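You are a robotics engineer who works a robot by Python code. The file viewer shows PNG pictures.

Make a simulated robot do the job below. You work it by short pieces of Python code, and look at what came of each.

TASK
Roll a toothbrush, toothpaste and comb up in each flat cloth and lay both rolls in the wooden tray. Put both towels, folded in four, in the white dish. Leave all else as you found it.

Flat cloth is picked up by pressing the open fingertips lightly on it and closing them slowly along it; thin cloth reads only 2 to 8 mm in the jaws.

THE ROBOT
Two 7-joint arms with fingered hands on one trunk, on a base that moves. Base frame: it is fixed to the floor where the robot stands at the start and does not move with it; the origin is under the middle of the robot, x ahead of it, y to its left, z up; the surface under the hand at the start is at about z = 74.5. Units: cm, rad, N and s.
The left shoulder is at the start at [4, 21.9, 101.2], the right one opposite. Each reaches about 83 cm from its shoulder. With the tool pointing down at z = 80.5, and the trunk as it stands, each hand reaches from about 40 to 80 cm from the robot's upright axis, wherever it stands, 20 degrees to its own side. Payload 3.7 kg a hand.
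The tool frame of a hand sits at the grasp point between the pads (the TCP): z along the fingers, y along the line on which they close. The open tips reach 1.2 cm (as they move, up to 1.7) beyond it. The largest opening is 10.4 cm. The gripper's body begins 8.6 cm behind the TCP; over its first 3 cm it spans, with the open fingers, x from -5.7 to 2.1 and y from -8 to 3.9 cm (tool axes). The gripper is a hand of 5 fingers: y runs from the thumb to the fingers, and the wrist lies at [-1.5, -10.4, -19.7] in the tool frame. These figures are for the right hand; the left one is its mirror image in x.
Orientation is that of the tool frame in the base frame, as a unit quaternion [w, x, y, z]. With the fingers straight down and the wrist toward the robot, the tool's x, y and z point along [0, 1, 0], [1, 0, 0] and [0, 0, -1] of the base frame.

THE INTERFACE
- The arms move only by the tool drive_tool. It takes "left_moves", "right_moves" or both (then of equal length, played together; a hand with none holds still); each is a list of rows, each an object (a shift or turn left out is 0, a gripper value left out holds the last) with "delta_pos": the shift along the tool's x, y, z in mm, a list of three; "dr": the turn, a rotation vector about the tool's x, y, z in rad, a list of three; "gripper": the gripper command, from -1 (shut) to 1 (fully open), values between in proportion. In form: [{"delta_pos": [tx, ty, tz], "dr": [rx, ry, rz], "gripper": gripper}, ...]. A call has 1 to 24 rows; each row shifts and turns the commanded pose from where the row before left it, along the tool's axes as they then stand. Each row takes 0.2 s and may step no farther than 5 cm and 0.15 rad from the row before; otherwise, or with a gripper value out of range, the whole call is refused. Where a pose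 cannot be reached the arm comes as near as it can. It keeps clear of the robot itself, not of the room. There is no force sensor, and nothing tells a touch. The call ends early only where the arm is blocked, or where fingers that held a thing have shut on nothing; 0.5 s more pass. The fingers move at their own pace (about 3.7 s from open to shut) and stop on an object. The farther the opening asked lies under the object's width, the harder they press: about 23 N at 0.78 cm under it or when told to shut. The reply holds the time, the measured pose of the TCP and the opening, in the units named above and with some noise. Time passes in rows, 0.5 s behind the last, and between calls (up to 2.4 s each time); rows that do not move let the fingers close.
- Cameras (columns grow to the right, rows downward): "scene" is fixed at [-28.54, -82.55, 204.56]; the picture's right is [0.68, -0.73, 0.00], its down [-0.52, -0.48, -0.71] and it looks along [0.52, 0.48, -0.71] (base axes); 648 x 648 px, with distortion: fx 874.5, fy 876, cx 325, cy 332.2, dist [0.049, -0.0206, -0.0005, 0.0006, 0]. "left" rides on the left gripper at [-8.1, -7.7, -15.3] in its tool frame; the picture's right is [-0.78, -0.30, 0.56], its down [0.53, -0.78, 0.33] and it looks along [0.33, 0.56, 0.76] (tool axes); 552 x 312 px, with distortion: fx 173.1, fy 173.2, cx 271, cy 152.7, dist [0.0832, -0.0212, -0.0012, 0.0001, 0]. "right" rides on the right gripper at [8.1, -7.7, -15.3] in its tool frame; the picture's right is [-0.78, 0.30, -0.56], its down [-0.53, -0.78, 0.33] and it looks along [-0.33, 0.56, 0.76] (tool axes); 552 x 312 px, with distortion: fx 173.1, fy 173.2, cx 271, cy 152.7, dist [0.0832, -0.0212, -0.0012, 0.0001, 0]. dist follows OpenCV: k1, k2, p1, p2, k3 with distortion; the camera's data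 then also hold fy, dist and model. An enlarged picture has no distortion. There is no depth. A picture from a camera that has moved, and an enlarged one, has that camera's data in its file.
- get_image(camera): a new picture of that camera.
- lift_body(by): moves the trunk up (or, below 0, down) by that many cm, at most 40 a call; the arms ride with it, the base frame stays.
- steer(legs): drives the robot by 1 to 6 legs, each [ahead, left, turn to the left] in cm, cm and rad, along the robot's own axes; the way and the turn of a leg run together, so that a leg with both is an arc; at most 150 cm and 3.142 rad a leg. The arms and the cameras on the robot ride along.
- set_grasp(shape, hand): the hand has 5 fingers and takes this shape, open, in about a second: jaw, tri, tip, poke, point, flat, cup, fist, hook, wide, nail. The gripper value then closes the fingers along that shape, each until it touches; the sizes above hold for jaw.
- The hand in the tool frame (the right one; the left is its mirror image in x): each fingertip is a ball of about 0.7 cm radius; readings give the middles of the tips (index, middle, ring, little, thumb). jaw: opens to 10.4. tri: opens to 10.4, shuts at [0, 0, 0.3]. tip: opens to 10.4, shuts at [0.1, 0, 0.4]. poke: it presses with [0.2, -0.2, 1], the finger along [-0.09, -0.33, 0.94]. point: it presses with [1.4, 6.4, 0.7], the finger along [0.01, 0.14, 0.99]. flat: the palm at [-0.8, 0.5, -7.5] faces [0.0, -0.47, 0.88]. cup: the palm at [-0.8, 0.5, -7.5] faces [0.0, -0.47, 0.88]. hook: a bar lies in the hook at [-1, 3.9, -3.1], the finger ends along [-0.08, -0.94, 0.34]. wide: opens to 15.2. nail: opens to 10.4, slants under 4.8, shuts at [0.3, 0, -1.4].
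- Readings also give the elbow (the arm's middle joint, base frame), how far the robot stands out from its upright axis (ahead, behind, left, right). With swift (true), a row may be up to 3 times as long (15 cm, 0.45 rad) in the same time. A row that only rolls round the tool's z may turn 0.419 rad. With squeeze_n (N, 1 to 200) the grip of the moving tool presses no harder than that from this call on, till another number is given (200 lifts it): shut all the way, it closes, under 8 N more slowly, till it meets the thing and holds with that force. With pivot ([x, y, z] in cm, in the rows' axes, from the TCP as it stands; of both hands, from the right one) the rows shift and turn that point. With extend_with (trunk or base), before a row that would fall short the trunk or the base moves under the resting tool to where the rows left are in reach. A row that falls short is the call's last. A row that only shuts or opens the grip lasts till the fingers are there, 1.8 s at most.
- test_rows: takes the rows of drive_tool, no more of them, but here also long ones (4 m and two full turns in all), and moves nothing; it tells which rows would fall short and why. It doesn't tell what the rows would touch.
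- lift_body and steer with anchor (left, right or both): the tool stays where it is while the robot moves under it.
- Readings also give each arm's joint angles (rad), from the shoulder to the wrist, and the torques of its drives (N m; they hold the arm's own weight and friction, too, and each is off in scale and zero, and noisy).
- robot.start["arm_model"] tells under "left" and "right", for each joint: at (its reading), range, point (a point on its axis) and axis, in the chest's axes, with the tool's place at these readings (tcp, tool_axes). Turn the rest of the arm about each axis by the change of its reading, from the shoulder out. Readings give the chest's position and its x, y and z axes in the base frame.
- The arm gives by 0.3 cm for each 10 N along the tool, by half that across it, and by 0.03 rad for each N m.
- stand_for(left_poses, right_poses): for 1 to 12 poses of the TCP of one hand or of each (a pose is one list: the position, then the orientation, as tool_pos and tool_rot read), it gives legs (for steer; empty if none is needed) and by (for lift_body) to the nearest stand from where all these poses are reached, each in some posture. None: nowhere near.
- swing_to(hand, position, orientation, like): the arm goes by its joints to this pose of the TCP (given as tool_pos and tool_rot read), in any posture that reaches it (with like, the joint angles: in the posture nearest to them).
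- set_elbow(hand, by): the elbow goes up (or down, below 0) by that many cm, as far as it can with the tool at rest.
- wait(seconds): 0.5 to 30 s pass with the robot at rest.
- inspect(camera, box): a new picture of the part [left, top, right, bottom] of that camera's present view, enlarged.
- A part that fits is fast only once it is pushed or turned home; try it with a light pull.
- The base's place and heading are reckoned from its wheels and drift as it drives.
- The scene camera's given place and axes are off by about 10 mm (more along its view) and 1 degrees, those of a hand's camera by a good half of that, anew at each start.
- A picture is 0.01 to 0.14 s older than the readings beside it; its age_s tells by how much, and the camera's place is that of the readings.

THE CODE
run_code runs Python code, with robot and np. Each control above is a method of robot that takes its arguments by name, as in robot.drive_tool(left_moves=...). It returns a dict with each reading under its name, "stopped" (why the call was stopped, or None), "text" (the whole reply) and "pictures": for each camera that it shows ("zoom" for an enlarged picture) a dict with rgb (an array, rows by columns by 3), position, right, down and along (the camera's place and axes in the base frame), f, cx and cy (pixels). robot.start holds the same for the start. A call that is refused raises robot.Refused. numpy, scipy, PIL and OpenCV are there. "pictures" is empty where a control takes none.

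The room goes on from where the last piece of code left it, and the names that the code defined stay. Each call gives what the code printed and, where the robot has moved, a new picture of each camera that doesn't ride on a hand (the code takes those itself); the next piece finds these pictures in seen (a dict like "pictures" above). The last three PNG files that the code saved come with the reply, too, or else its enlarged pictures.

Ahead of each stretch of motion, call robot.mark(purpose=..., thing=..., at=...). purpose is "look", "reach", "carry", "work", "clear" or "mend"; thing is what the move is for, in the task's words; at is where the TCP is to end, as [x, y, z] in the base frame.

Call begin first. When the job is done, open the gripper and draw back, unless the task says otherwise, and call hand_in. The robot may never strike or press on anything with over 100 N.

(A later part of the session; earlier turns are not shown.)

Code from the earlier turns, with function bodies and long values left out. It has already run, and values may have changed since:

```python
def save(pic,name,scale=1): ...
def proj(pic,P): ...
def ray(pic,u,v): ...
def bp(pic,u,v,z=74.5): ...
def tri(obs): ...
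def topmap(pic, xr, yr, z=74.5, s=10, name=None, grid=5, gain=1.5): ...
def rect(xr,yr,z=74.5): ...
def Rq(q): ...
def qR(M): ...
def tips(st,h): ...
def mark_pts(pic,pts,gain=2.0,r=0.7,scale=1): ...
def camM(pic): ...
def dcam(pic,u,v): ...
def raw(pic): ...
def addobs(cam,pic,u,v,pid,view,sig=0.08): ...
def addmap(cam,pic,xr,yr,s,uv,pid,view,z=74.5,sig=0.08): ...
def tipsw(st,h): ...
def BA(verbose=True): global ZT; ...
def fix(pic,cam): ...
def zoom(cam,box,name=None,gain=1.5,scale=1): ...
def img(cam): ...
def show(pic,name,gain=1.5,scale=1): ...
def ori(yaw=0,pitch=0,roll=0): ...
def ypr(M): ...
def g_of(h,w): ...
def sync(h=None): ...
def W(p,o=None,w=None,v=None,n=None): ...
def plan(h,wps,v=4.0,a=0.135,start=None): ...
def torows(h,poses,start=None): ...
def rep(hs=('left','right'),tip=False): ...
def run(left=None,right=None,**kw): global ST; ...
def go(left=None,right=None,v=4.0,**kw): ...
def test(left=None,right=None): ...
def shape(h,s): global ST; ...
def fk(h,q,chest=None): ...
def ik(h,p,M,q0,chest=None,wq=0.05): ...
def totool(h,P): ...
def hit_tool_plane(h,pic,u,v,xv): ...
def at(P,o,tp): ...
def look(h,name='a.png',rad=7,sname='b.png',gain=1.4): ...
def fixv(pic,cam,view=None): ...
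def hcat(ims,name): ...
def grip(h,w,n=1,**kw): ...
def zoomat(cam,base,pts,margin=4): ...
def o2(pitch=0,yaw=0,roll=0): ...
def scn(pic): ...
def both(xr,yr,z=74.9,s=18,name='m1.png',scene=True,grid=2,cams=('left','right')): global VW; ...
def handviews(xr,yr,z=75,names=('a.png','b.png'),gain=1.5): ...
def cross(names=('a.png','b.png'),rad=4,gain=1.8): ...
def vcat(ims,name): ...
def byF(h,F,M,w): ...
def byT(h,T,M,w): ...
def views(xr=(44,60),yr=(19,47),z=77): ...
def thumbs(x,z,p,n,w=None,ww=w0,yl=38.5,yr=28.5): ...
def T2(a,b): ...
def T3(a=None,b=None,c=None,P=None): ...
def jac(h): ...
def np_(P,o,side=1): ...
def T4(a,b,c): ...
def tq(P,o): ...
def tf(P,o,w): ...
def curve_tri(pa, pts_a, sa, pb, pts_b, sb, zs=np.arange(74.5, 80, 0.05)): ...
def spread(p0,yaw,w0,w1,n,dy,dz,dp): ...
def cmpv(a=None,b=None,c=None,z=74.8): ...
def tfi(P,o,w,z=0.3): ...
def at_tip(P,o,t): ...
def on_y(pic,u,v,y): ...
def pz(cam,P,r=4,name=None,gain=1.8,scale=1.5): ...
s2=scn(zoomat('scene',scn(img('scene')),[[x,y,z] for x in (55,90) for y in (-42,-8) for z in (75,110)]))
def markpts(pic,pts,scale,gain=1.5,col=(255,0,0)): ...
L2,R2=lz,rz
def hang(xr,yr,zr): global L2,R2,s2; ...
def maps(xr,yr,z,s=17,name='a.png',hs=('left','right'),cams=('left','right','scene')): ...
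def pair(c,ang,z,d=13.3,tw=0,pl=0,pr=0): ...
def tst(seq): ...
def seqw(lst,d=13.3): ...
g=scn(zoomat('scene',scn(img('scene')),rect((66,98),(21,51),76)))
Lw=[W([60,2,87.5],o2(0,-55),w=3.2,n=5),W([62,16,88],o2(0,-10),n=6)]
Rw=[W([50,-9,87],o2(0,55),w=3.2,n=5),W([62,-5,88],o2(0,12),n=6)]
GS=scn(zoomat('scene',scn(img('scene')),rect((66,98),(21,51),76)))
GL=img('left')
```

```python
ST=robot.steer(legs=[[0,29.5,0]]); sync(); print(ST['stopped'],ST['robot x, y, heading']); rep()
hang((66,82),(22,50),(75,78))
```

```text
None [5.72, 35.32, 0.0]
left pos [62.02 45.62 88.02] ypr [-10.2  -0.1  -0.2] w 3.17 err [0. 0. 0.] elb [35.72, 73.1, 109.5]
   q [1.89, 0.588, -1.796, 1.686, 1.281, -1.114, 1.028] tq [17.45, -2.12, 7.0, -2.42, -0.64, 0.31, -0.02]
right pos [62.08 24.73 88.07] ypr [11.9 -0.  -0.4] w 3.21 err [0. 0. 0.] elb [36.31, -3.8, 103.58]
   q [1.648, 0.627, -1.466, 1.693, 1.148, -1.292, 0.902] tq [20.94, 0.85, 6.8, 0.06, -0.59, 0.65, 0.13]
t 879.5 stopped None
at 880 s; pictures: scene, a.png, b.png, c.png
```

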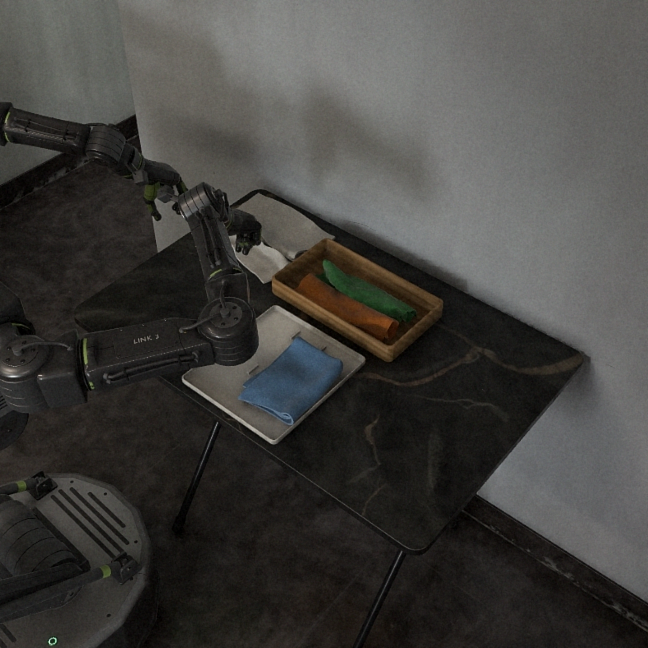

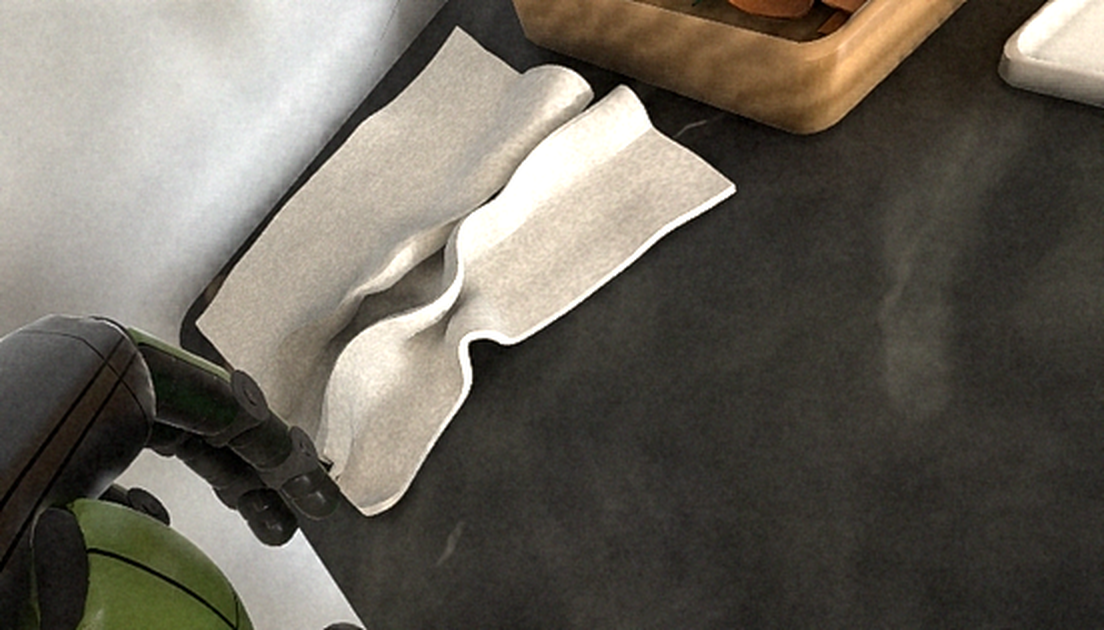

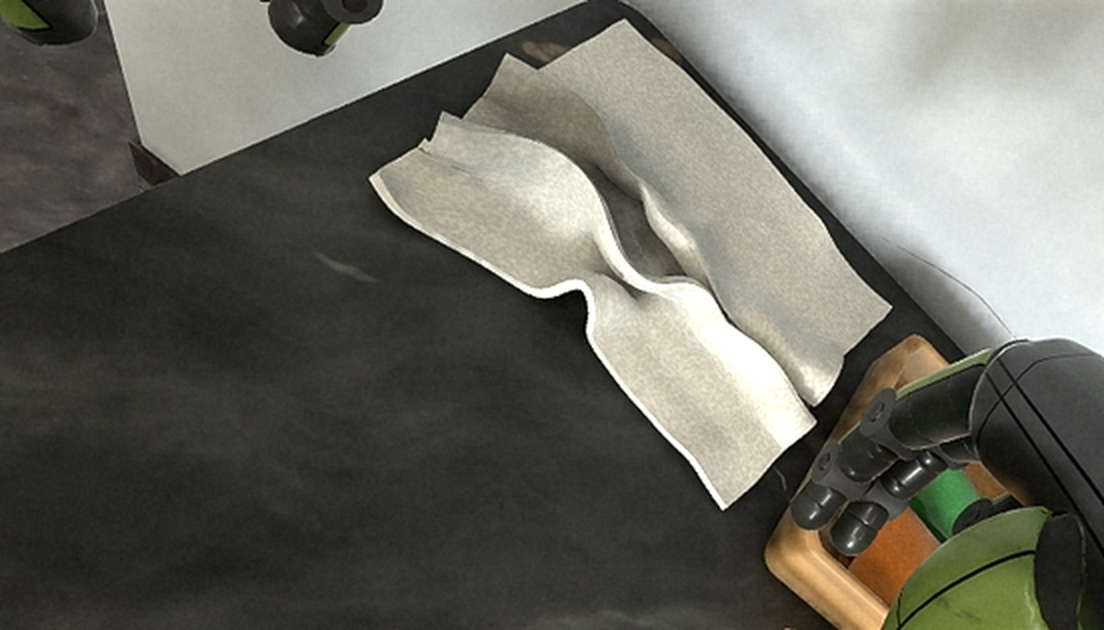

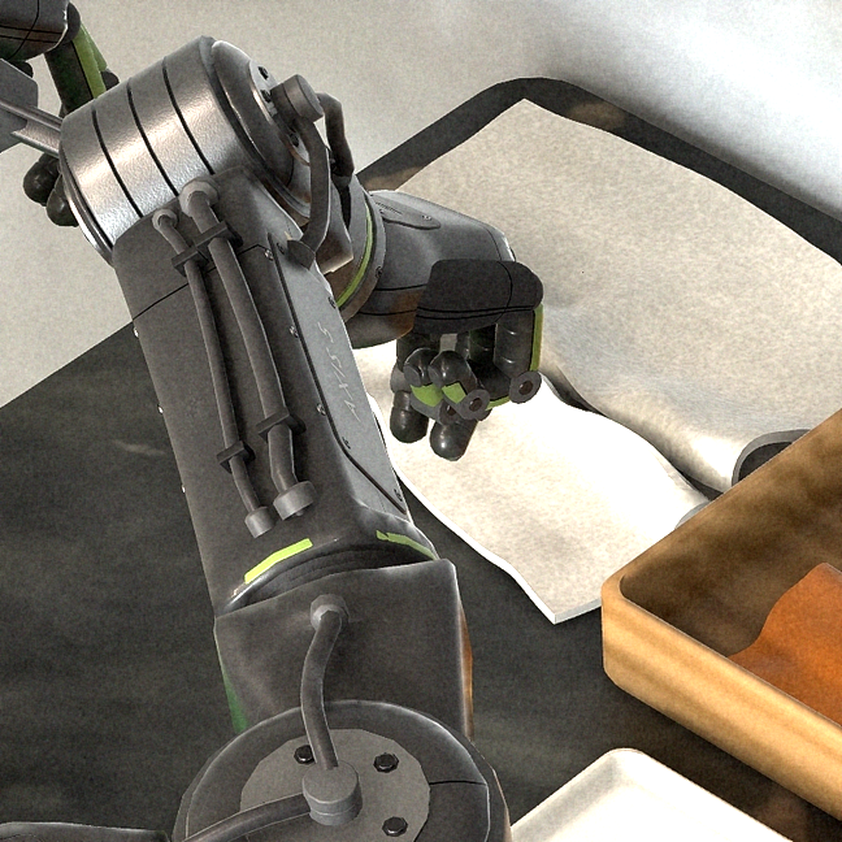

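```python
print('right corner');cmpv((735,187),(724,507),(554,618),75.2)
print('left corner');cmpv((370,514),(370,178),None,75.6); print(bp(GS,146/1.5,488/1.5,75.6))
print(tri([(R2,185,89),(GS,146/1.5,488/1.5)]),tri([(L2,185,257),(GS,146/1.5,488/1.5)]))
print('ridge base R');cmpv((652,128),(782,450),None,75.2)
print('ridge base L');cmpv((335,482),(420,148),None,75.3)
print('tray corner');cmpv((815,45),(768,545),(606,590),79)
print('far corners');cmpv((457,27),(891,308),None,75.2);cmpv((197,322),(624,19),(525,99),75.2)
ims=[topmap(p,(64,90),(18,52),75.3,17,grid=2,gain=1.2) for p in (fixv(L2,'left'),fixv(R2,'right'),GS)]; hcat(ims,'a.png')
```

```text
right corner
[('L', array([70.15, 24.57, 75.2 ])), ('R', array([70.14, 25.63, 75.2 ])), ('S', array([69.98, 24.67, 75.2 ]))]
left corner
[('L', array([69.84, 46.53, 75.6 ])), ('R', array([69.74, 47.27, 75.6 ]))]
[69.998 46.974 75.6  ]
(array([70.367, 47.672, 74.881]), [0.15126815405389696, 0.15126815405389477]) (array([69.51 , 46.369, 76.193]), [0.028355736538231494, 0.028355736538249982])
ridge base R
[('L', array([75.83, 23.82, 75.2 ])), ('R', array([75.66, 24.94, 75.2 ]))]
ridge base L
[('L', array([73.05, 47.25, 75.3 ])), ('R', array([73.05, 47.79, 75.3 ]))]
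tray corner
[('L', array([70.15, 20.8 , 79.  ])), ('R', array([67.84, 23.71, 79.  ])), ('S', array([69.49, 21.24, 79.  ]))]
far corners
[('L', array([93.44, 23.28, 75.2 ])), ('R', array([92.73, 24.66, 75.2 ]))]
[('L', array([92.46, 49.43, 75.2 ])), ('R', array([91.99, 50.27, 75.2 ])), ('S', array([92.3 , 49.13, 75.2 ]))]
at 880 s; pictures: a.png
```

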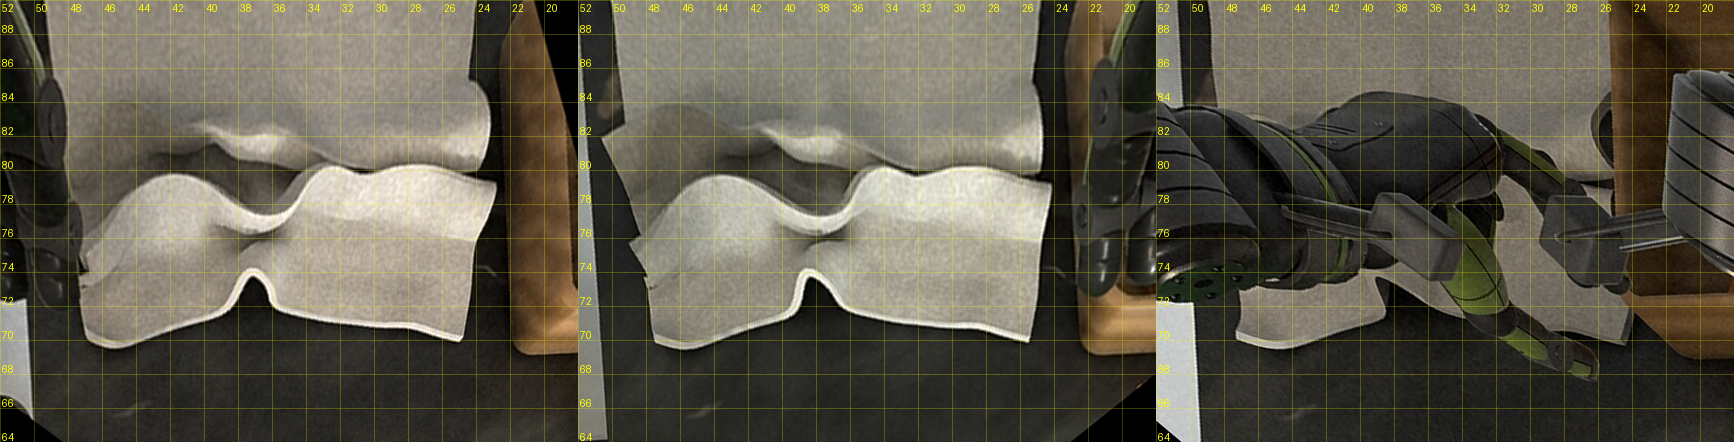

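```python
Lw=[W([68.5,45.2,83],o2(0,-10),w=2.9,n=3),W([72.3,44.9,80],o2(0,-10),n=3)]
Rw=[W([68.5,27.0,83.5],o2(0,13),w=2.9,n=3),W([73.0,27.1,80],o2(0,14),n=3)]
test(Lw+[W([72.3,44.9,76.1],o2(0,-10))],Rw+[W([73,27.1,75.7],o2(0,14))])
for h,w in (('left',Lw[-1]),('right',Rw[-1])):
    sx=-1 if h=='left' else 1
    print(h,'cam',(w['p']+w['o']@np.array([8.1*sx,-7.7,-15.3])).round(1))
print('blue cams',(np.array([75.05,-15.6,76.15])+o2(0,-10)@np.array([-8.1,-7.7,-15.3])).round(1),(np.array([76.7,-34,75.75])+o2(0,14)@np.array([8.1,-7.7,-15.3])).round(1))
```

```text
every row is in reach
left fingertips at the last pose, as now bent (base frame): [[74.4, 43.5, 75.8], [74.7, 45.2, 75.8], [72.0, 47.3, 81.7], [72.1, 48.4, 82.3], [69.9, 45.2, 75.9]]
right fingertips at the last pose, as now bent (base frame): [[75.0, 28.2, 75.3], [75.6, 26.6, 75.3], [72.9, 24.3, 81.3], [73.0, 23.1, 81.9], [70.7, 26.3, 75.4]]
left cam [63.3 38.3 95.3]
right cam [63.6 33.1 95.3]
blue cams [ 66.1 -22.2  91.4] [ 67.3 -28.   91. ]
at 880 s; pictures: scene
```

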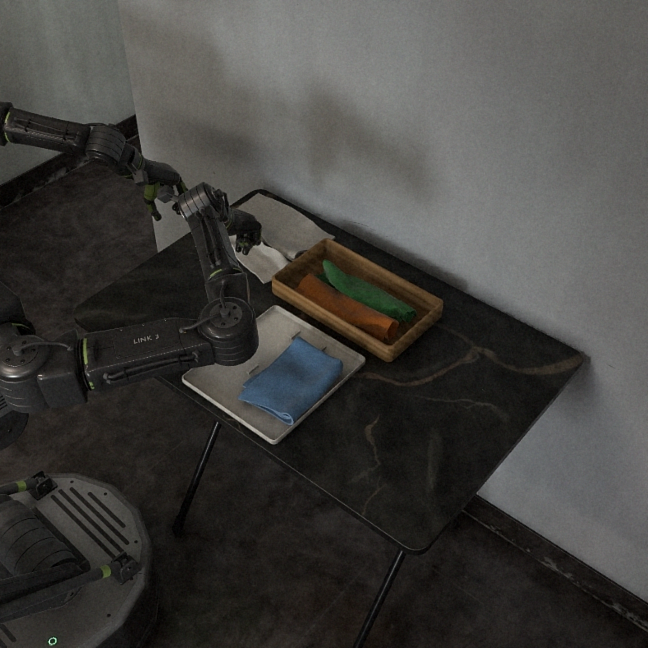

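```python
Lw=[W([68.5,45.2,83],o2(0,-11),w=2.9,n=3),W([72.3,44.9,79.6],o2(0,-12),n=3)]
Rw=[W([68.5,27.0,83.5],o2(0,13),w=2.9,n=3),W([73.0,27.2,79.3],o2(0,14),n=3)]
robot.mark(purpose='reach',thing='grey towel',at=[72.3,44.9,76.1])
go(left=Lw,right=Rw); rep(tip=True)
hang((67,78),(23,49),(75,78))
```

```text
left pos [72.3  44.73 79.65] ypr [-11.8   0.2  -0. ] w 2.94 err [ 0.   -0.17  0.05] elb [39.6, 66.72, 103.81]
   q [1.667, 0.37, -1.815, 1.152, 1.319, -0.888, 0.73] tq [20.71, 0.47, 6.07, -2.06, -0.54, 0.57, 0.01]
   tips [[-0.93, 2.16, 0.41], [0.92, 2.24, 0.39], [2.48, -0.78, -5.51], [3.71, -0.74, -6.23], [-0.02, -2.2, 0.31]]
right pos [72.99 27.03 79.26] ypr [14.1 -0.3  0.1] w 2.89 err [-0.01 -0.17 -0.04] elb [40.01, 4.5, 99.03]
   q [1.485, 0.342, -1.485, 1.093, 1.124, -1.019, 0.599] tq [25.92, 0.04, 5.49, 1.31, -0.45, 0.89, 0.21]
   tips [[0.81, 2.14, 0.42], [-0.9, 2.2, 0.38], [-2.46, -0.66, -5.48], [-3.69, -0.81, -6.27], [-0.04, -2.29, 0.26]]
t 881.2 stopped None
at 881 s; pictures: scene, a.png, b.png, c.png
```

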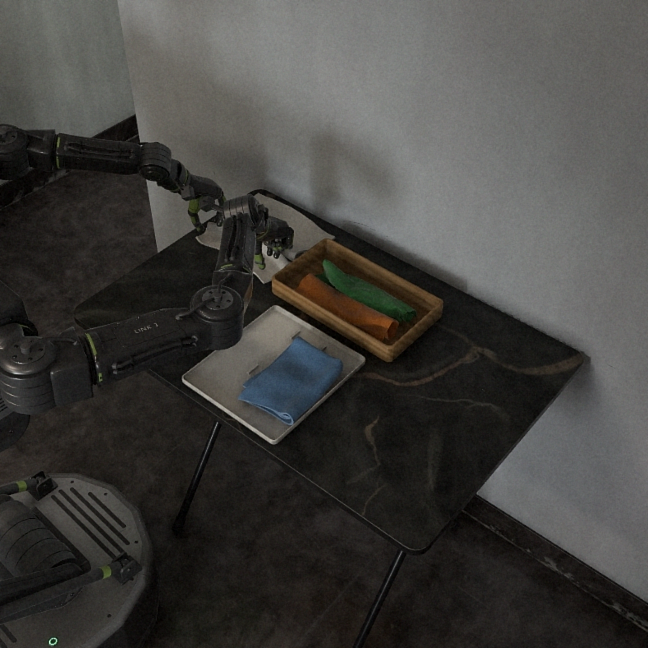

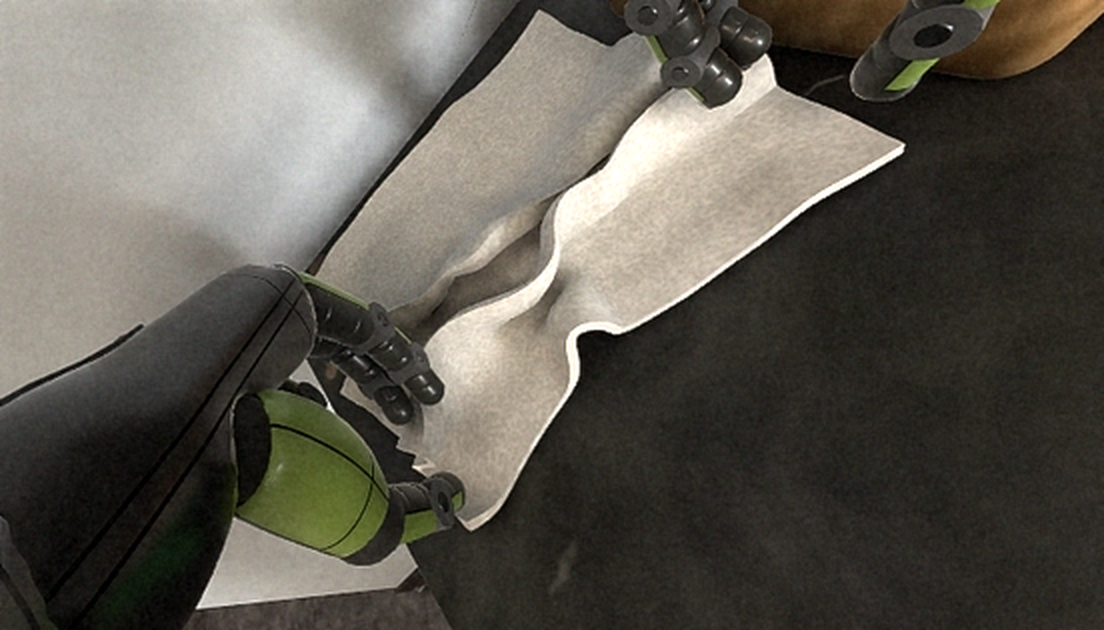

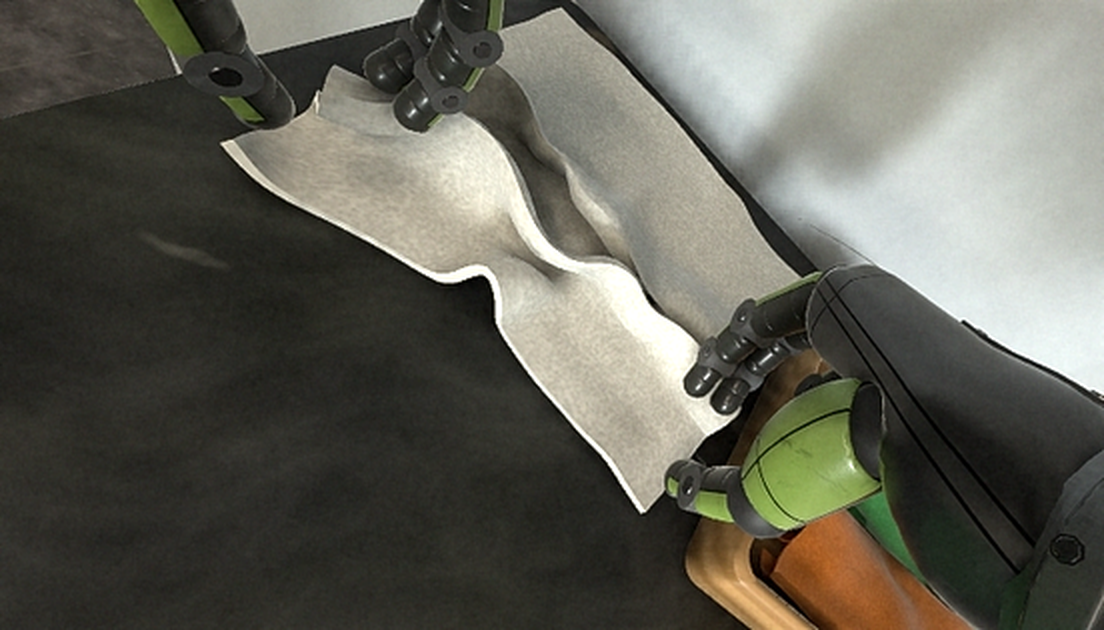

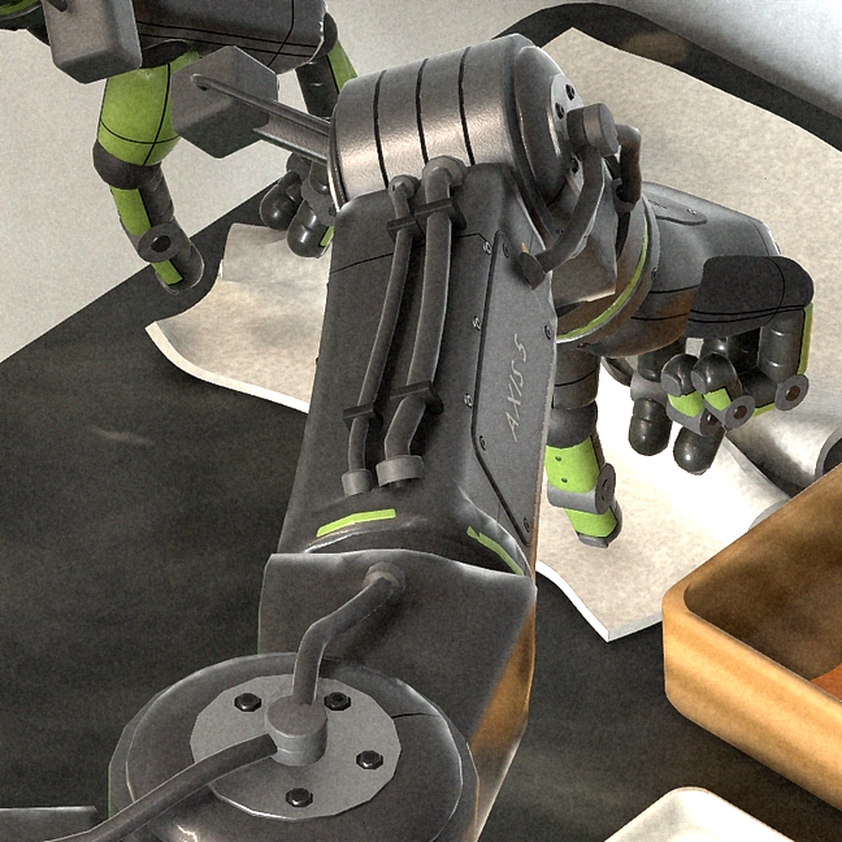

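```python
print('right corner');cmpv((905,148),(644,512),(608,637),75.2)
print('left corner');cmpv((473,529),(222,145),(146,328),75.8); print(T3((473,529),None,(146,328)))
print('L crest',T3(None,(330,65),(232,224)),'kink',T3(None,(318,92),(222,260)))
tl=tips(ST,'left');tr=tips(ST,'right')
print('L thumb seen', bp(R2,270/2,105/2,tl[4,2]).round(2), bp(s2,181/1.3,270/1.3,tl[4,2]).round(2), tl[4].round(2))
print('R thumb seen', bp(L2,877/2,78/2,tr[4,2]).round(2), bp(s2,598/1.3,523/1.3,tr[4,2]).round(2), tr[4].round(2))
maps((66,82),(20,52),75.3,s=18)
```

```text
right corner
[('L', array([70.19, 24.52, 75.2 ])), ('R', array([70.28, 25.65, 75.2 ])), ('S', array([69.92, 24.57, 75.2 ]))]
left corner
[('L', array([69.49, 46.45, 75.8 ])), ('R', array([69.5 , 47.24, 75.8 ])), ('S', array([69.74, 46.71, 75.8 ]))]
(array([69.34, 46.23, 76.3 ]), array([0.02, 0.02]))
L crest (array([75.7 , 49.44, 75.41]), array([0.27, 0.27])) kink (array([74.65, 48.88, 74.76]), array([0.27, 0.27]))
L thumb seen [70.2  45.44 79.35] [69.88 44.62 79.35] [70.14 45.16 79.35]
R thumb seen [71.09 25.49 78.99] [70.66 25.57 78.99] [70.78 26.44 78.99]
at 881 s; pictures: a.png
```

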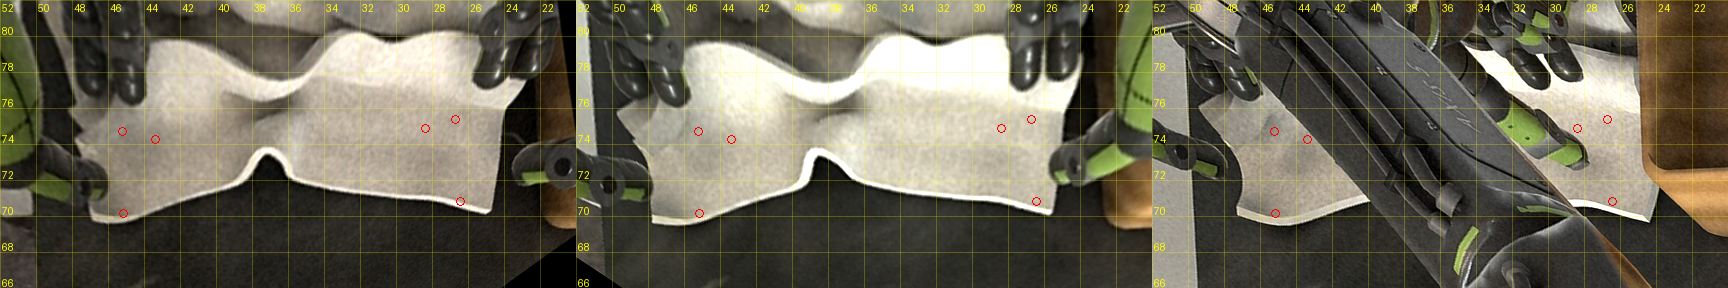

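```python
DR=np.array([0.1,1.85,0])
go(left=[W([72.5,44.85,77.3],n=2),W([72.5,44.85,76.1],n=2)],right=[W([73.4,27.8,76.9],n=2),W([73.4,27.8,75.7],n=2)]); rep(tip=True)
hang((67,78),(23,49),(75,78))
```

```text
left pos [72.66 44.59 76.7 ] ypr [-12.3  -0.5   0.3] w 3.02 err [ 0.16 -0.26  0.6 ] elb [39.9, 66.29, 101.99]
   q [1.606, 0.354, -1.82, 1.119, 1.271, -0.834, 0.735] tq [13.96, -0.19, 2.8, -1.4, 0.06, -0.43, -0.04]
   tips [[-0.93, 2.16, 0.41], [0.92, 2.05, 0.32], [2.48, -0.78, -5.51], [3.71, -0.74, -6.23], [-0.02, -2.2, 0.31]]
right pos [73.43 27.65 75.89] ypr [14.1 -0.3  0.2] w 2.92 err [ 0.03 -0.15  0.19] elb [40.09, 5.7, 97.19]
   q [1.428, 0.302, -1.492, 1.025, 1.091, -0.962, 0.593] tq [23.45, -1.55, 4.77, 0.97, -0.14, 0.65, 0.11]
   tips [[0.81, 2.14, 0.42], [-0.93, 2.28, 0.33], [-2.46, -0.66, -5.48], [-3.69, -0.81, -6.27], [-0.04, -2.29, 0.26]]
t 882.5 stopped None
at 882 s; pictures: scene, a.png, b.png, c.png
```

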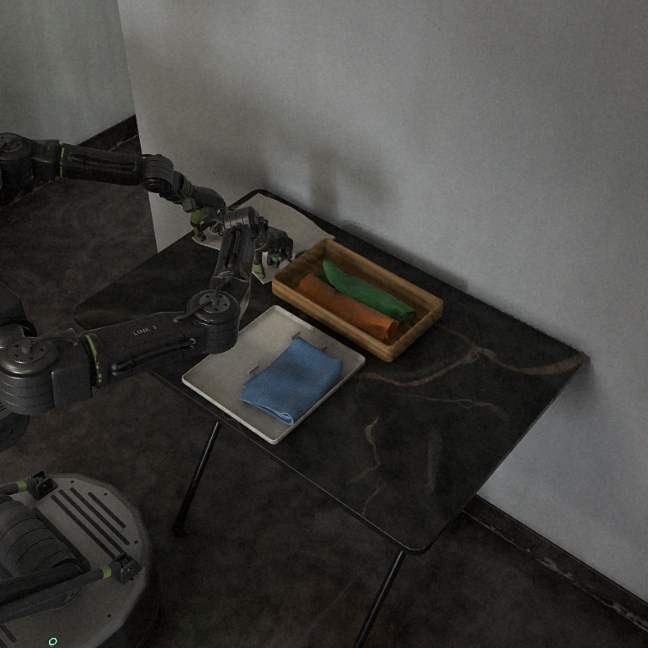

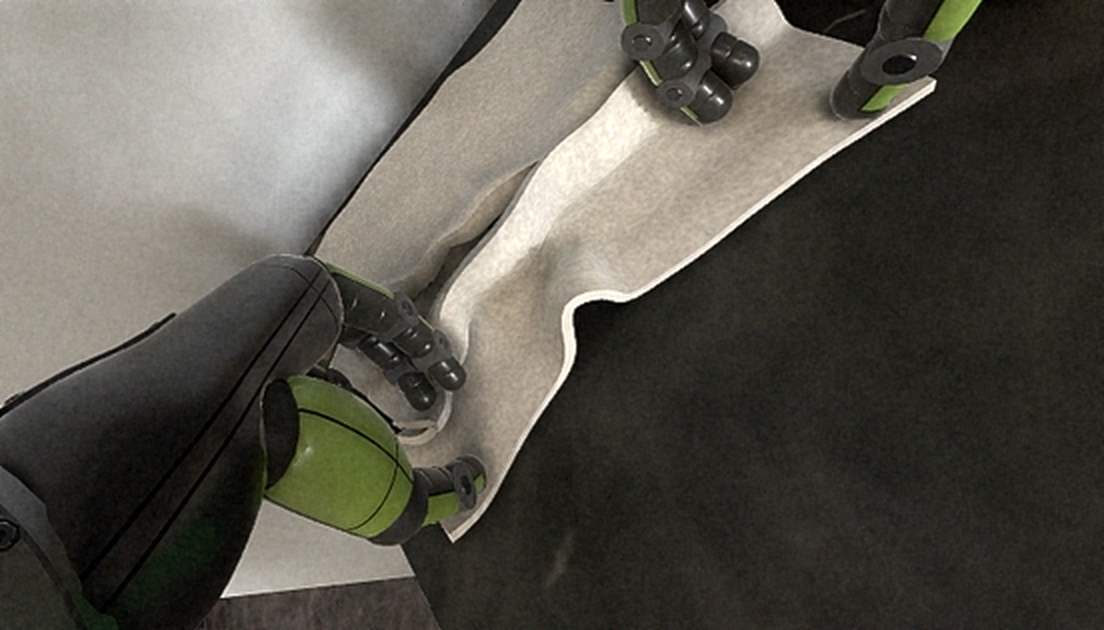

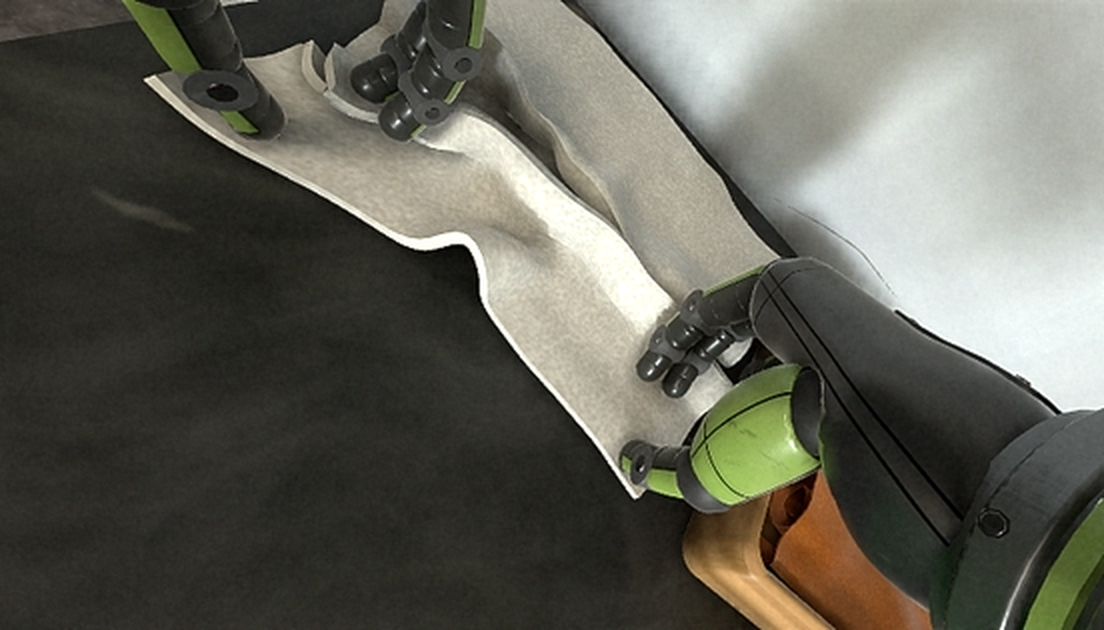

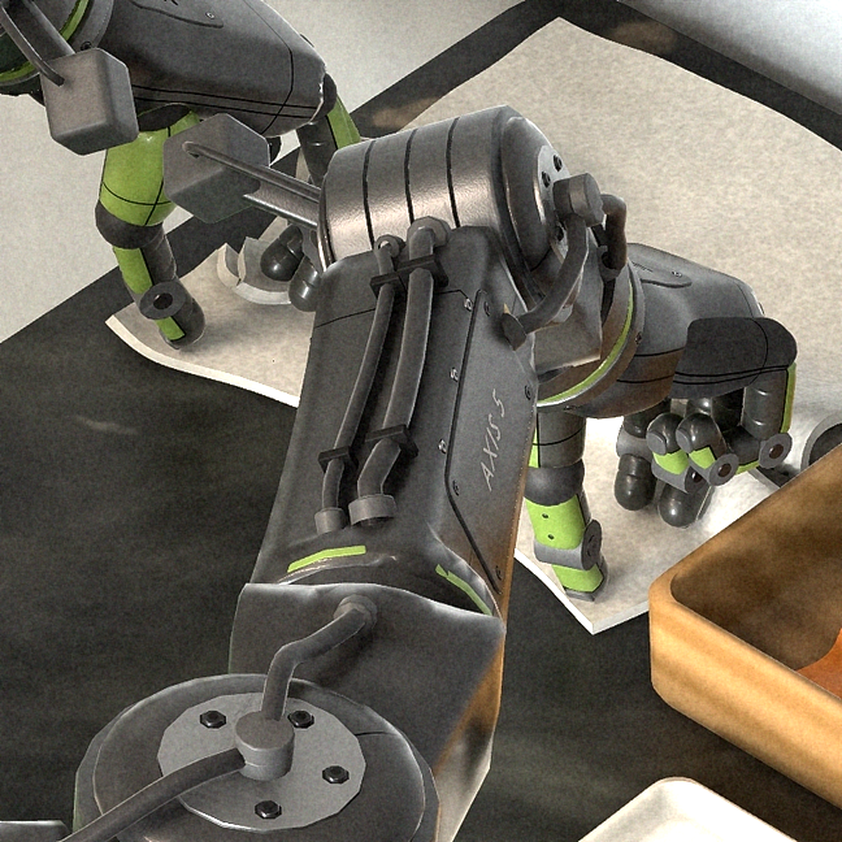

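```python
oL=o2(-25,-12); tt=[0,-2.2,0.31]
Lw=[W(at_tip([70.4,45.15,75.85],oL,tt),oL,n=5),W(None,n=2)]
Rw=[W(None,w=1.5,n=3),W(None,w=0,n=4)]
Lw2=[W(at_tip([63.4,45.35,75.85],oL,tt),oL,n=7)]; Rw2=[W([72.5,27.4,76.6],n=1),W([66,26.0,77.3],n=6)]
test([Lw[0],Lw2[0]],[W(None),Rw2[-1]])
robot.mark(purpose='work',thing='grey towel',at=list(Lw2[0]['p']))
go(left=Lw,right=Rw,squeeze_n=11); rep(tip=True)
hang((67,78),(23,49),(75,78))
```

```text
every row is in reach
left fingertips at the last pose, as now bent (base frame): [[67.2, 43.4, 77.6], [67.4, 45.2, 77.8], [62.7, 47.3, 82.0], [62.6, 48.5, 82.7], [63.4, 45.2, 75.9]]
right fingertips at the last pose, as now bent (base frame): [[67.9, 27.1, 76.9], [68.4, 25.5, 77.0], [65.9, 23.2, 82.8], [66.1, 22.0, 83.5], [63.8, 25.2, 77.0]]
left pos [72.19 44.53 77.17] ypr [-13.3 -24.3   5.8] w 2.72 err [-0.03 -0.16  0.13] elb [38.11, 70.81, 99.5]
   q [1.52, 0.508, -1.834, 1.508, 0.384, -0.822, 1.408] tq [17.84, -0.51, 5.86, -1.19, -0.54, 0.09, -0.1]
   tips [[-0.97, 2.15, 0.4], [0.92, 2.2, 0.37], [2.48, -0.78, -5.51], [3.71, -0.74, -6.23], [-0.02, -2.2, 0.31]]
right pos [73.41 27.68 75.8 ] ypr [14.1 -0.3  0.2] w 1.23 err [ 0.01 -0.12  0.1 ] elb [40.09, 5.7, 97.19]
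   q [1.426, 0.302, -1.494, 1.026, 1.089, -0.96, 0.595] tq [24.95, -1.41, 4.99, 0.96, -0.27, 0.58, 0.13]
   tips [[0.81, 1.11, 0.28], [-0.91, 0.9, 0.19], [-2.51, -0.53, -6.5], [-3.59, -0.72, -6.94], [0.16, -0.71, 0.15]]
t 884.4 stopped None
at 884 s; pictures: scene, a.png, b.png, c.png
```

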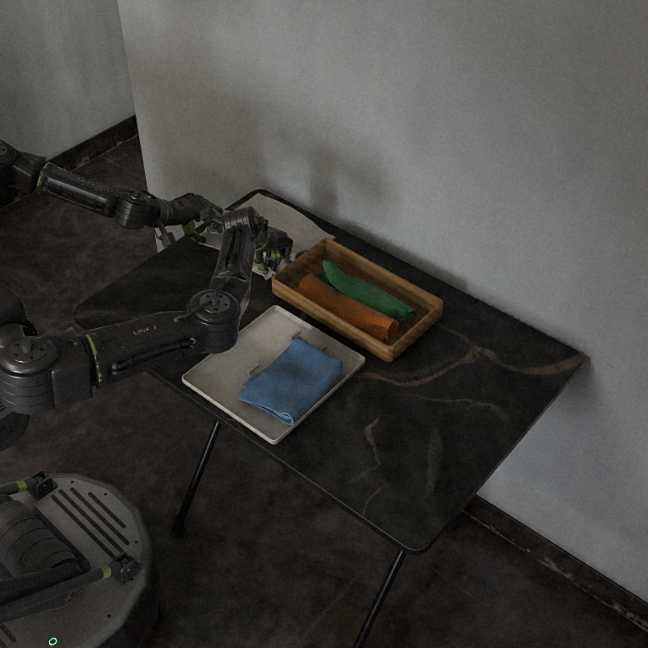

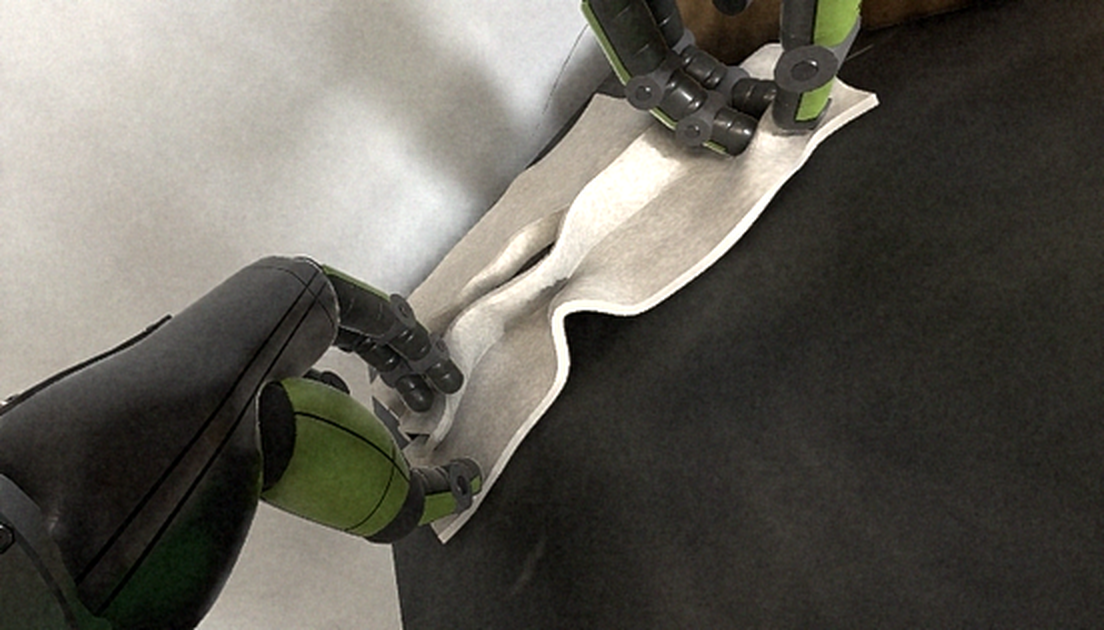

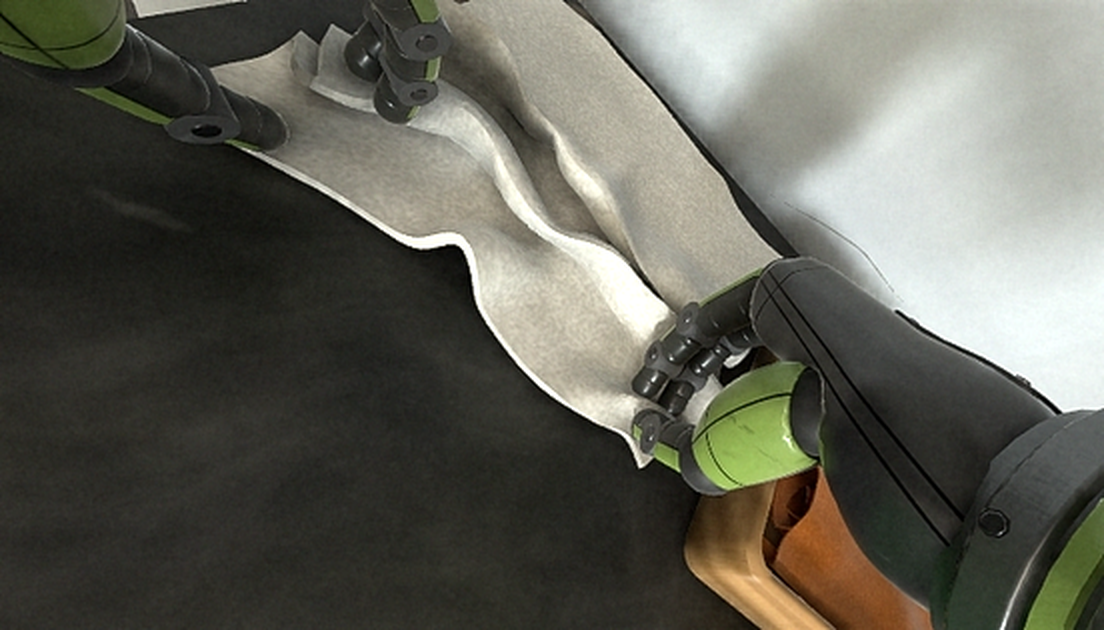

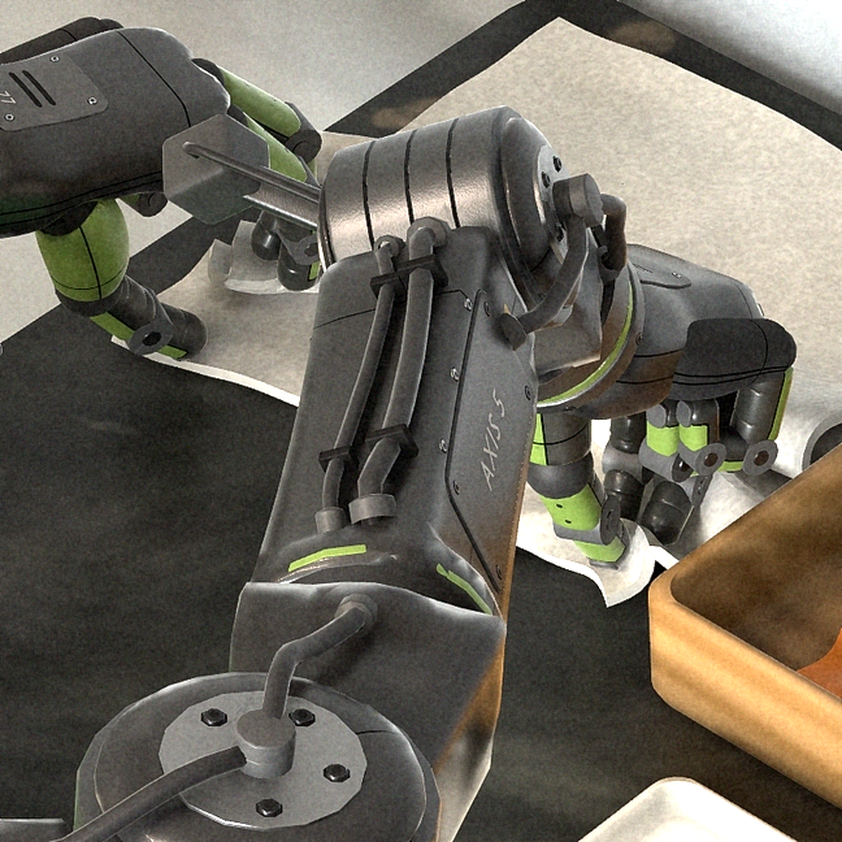

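```python
Lw2=[W(at_tip([63.4,45.45,75.8],oL,tt),oL,n=7)]; Rw2=[W([72.5,27.5,76.4],n=1),W([66.3,26.0,77.0],n=6)]
go(left=Lw2,right=Rw2); rep(tip=True)
hang((61,76),(23,49),(75,78))
```

```text
left pos [65.14 44.8  77.11] ypr [-13.3 -24.4   5.7] w 2.92 err [-0.08 -0.19  0.12] elb [36.29, 74.0, 99.52]
   q [1.525, 0.625, -1.854, 1.826, 0.29, -1.011, 1.511] tq [15.49, 0.49, 5.78, -0.83, -0.42, -0.04, -0.14]
   tips [[-0.97, 2.15, 0.4], [0.92, 2.2, 0.37], [2.48, -0.78, -5.51], [3.71, -0.74, -6.23], [-0.02, -2.2, 0.31]]
right pos [66.33 25.8  77.  ] ypr [14.  -0.3  0.2] w 1.03 err [ 0.03 -0.2   0.  ] elb [37.79, -1.01, 97.9]
   q [1.445, 0.529, -1.527, 1.484, 0.998, -1.065, 0.84] tq [22.95, -1.04, 6.73, 0.83, -0.41, 0.67, 0.13]
   tips [[0.92, 1.01, 0.41], [-0.93, 0.9, 0.18], [-2.41, -0.4, -6.65], [-3.66, -0.62, -7.13], [0.13, -0.76, 0.09]]
t 886.3 stopped None
at 886 s; pictures: scene, a.png, b.png, c.png
```

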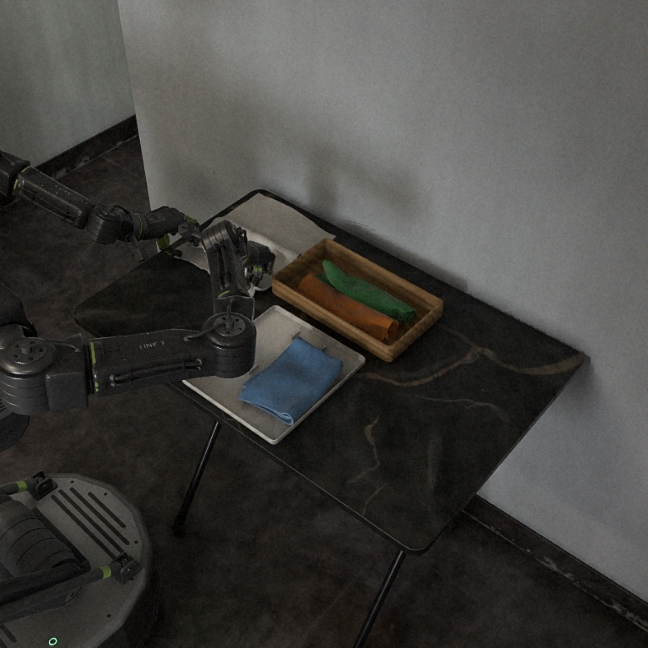

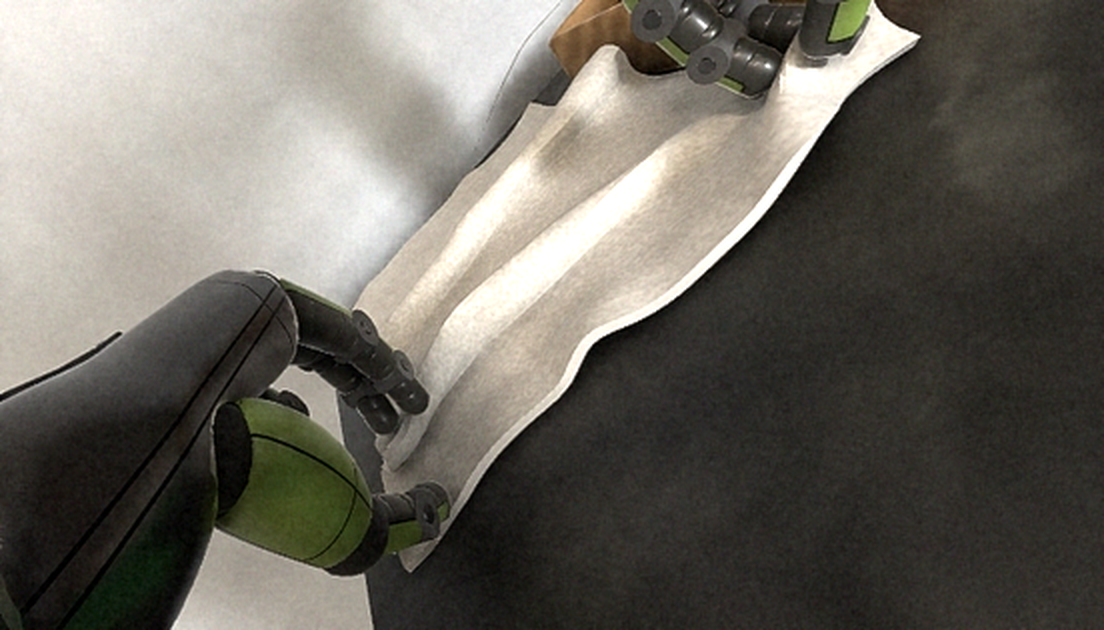

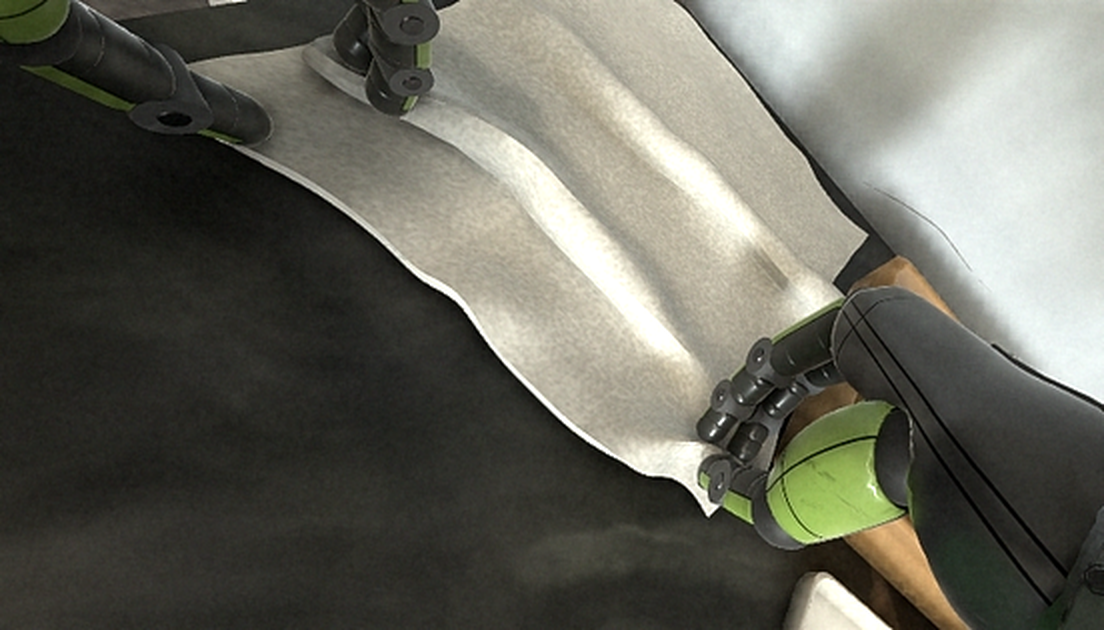

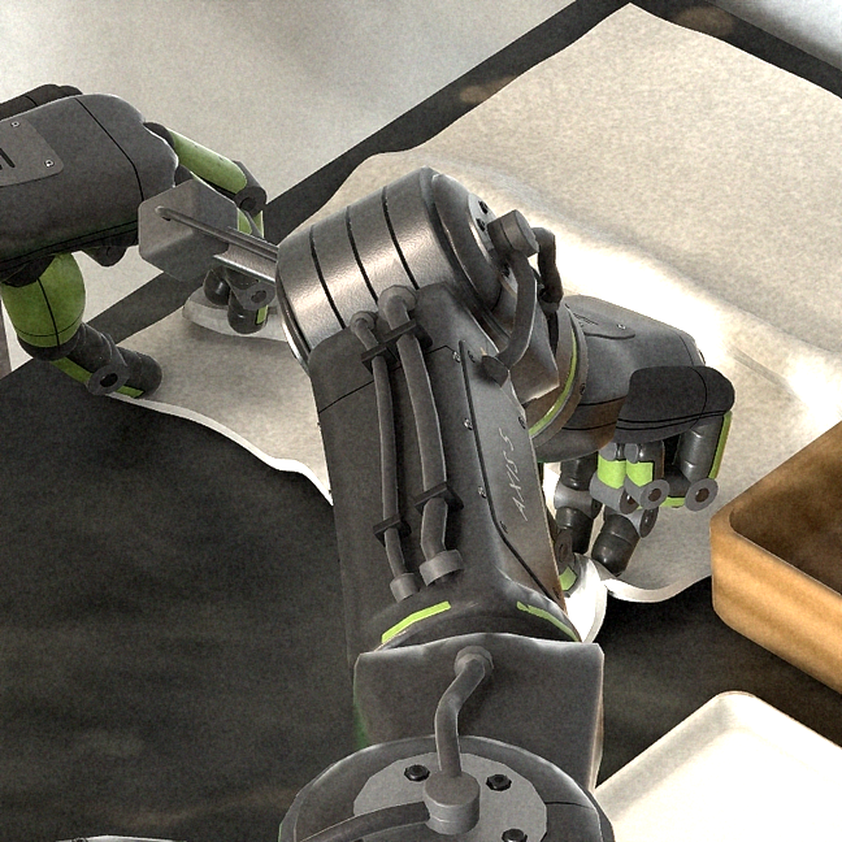

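```python
a=pz('right',[67,46,76.5],r=4,gain=1.3); b=pz('left',[67,46,76.5],r=4,gain=1.3); hcat([a[1],b[1]],'a.png'); pz('scene',[67,46,76.5],r=4,name='b.png',gain=1.4)
print(tips(ST,'left').round(2))
```

```text
[[67.03 43.4  77.55]
 [67.42 45.24 77.77]
 [62.59 47.37 82.01]
 [62.55 48.57 82.79]
 [63.32 45.24 75.92]]
at 886 s; pictures: a.png, b.png
```

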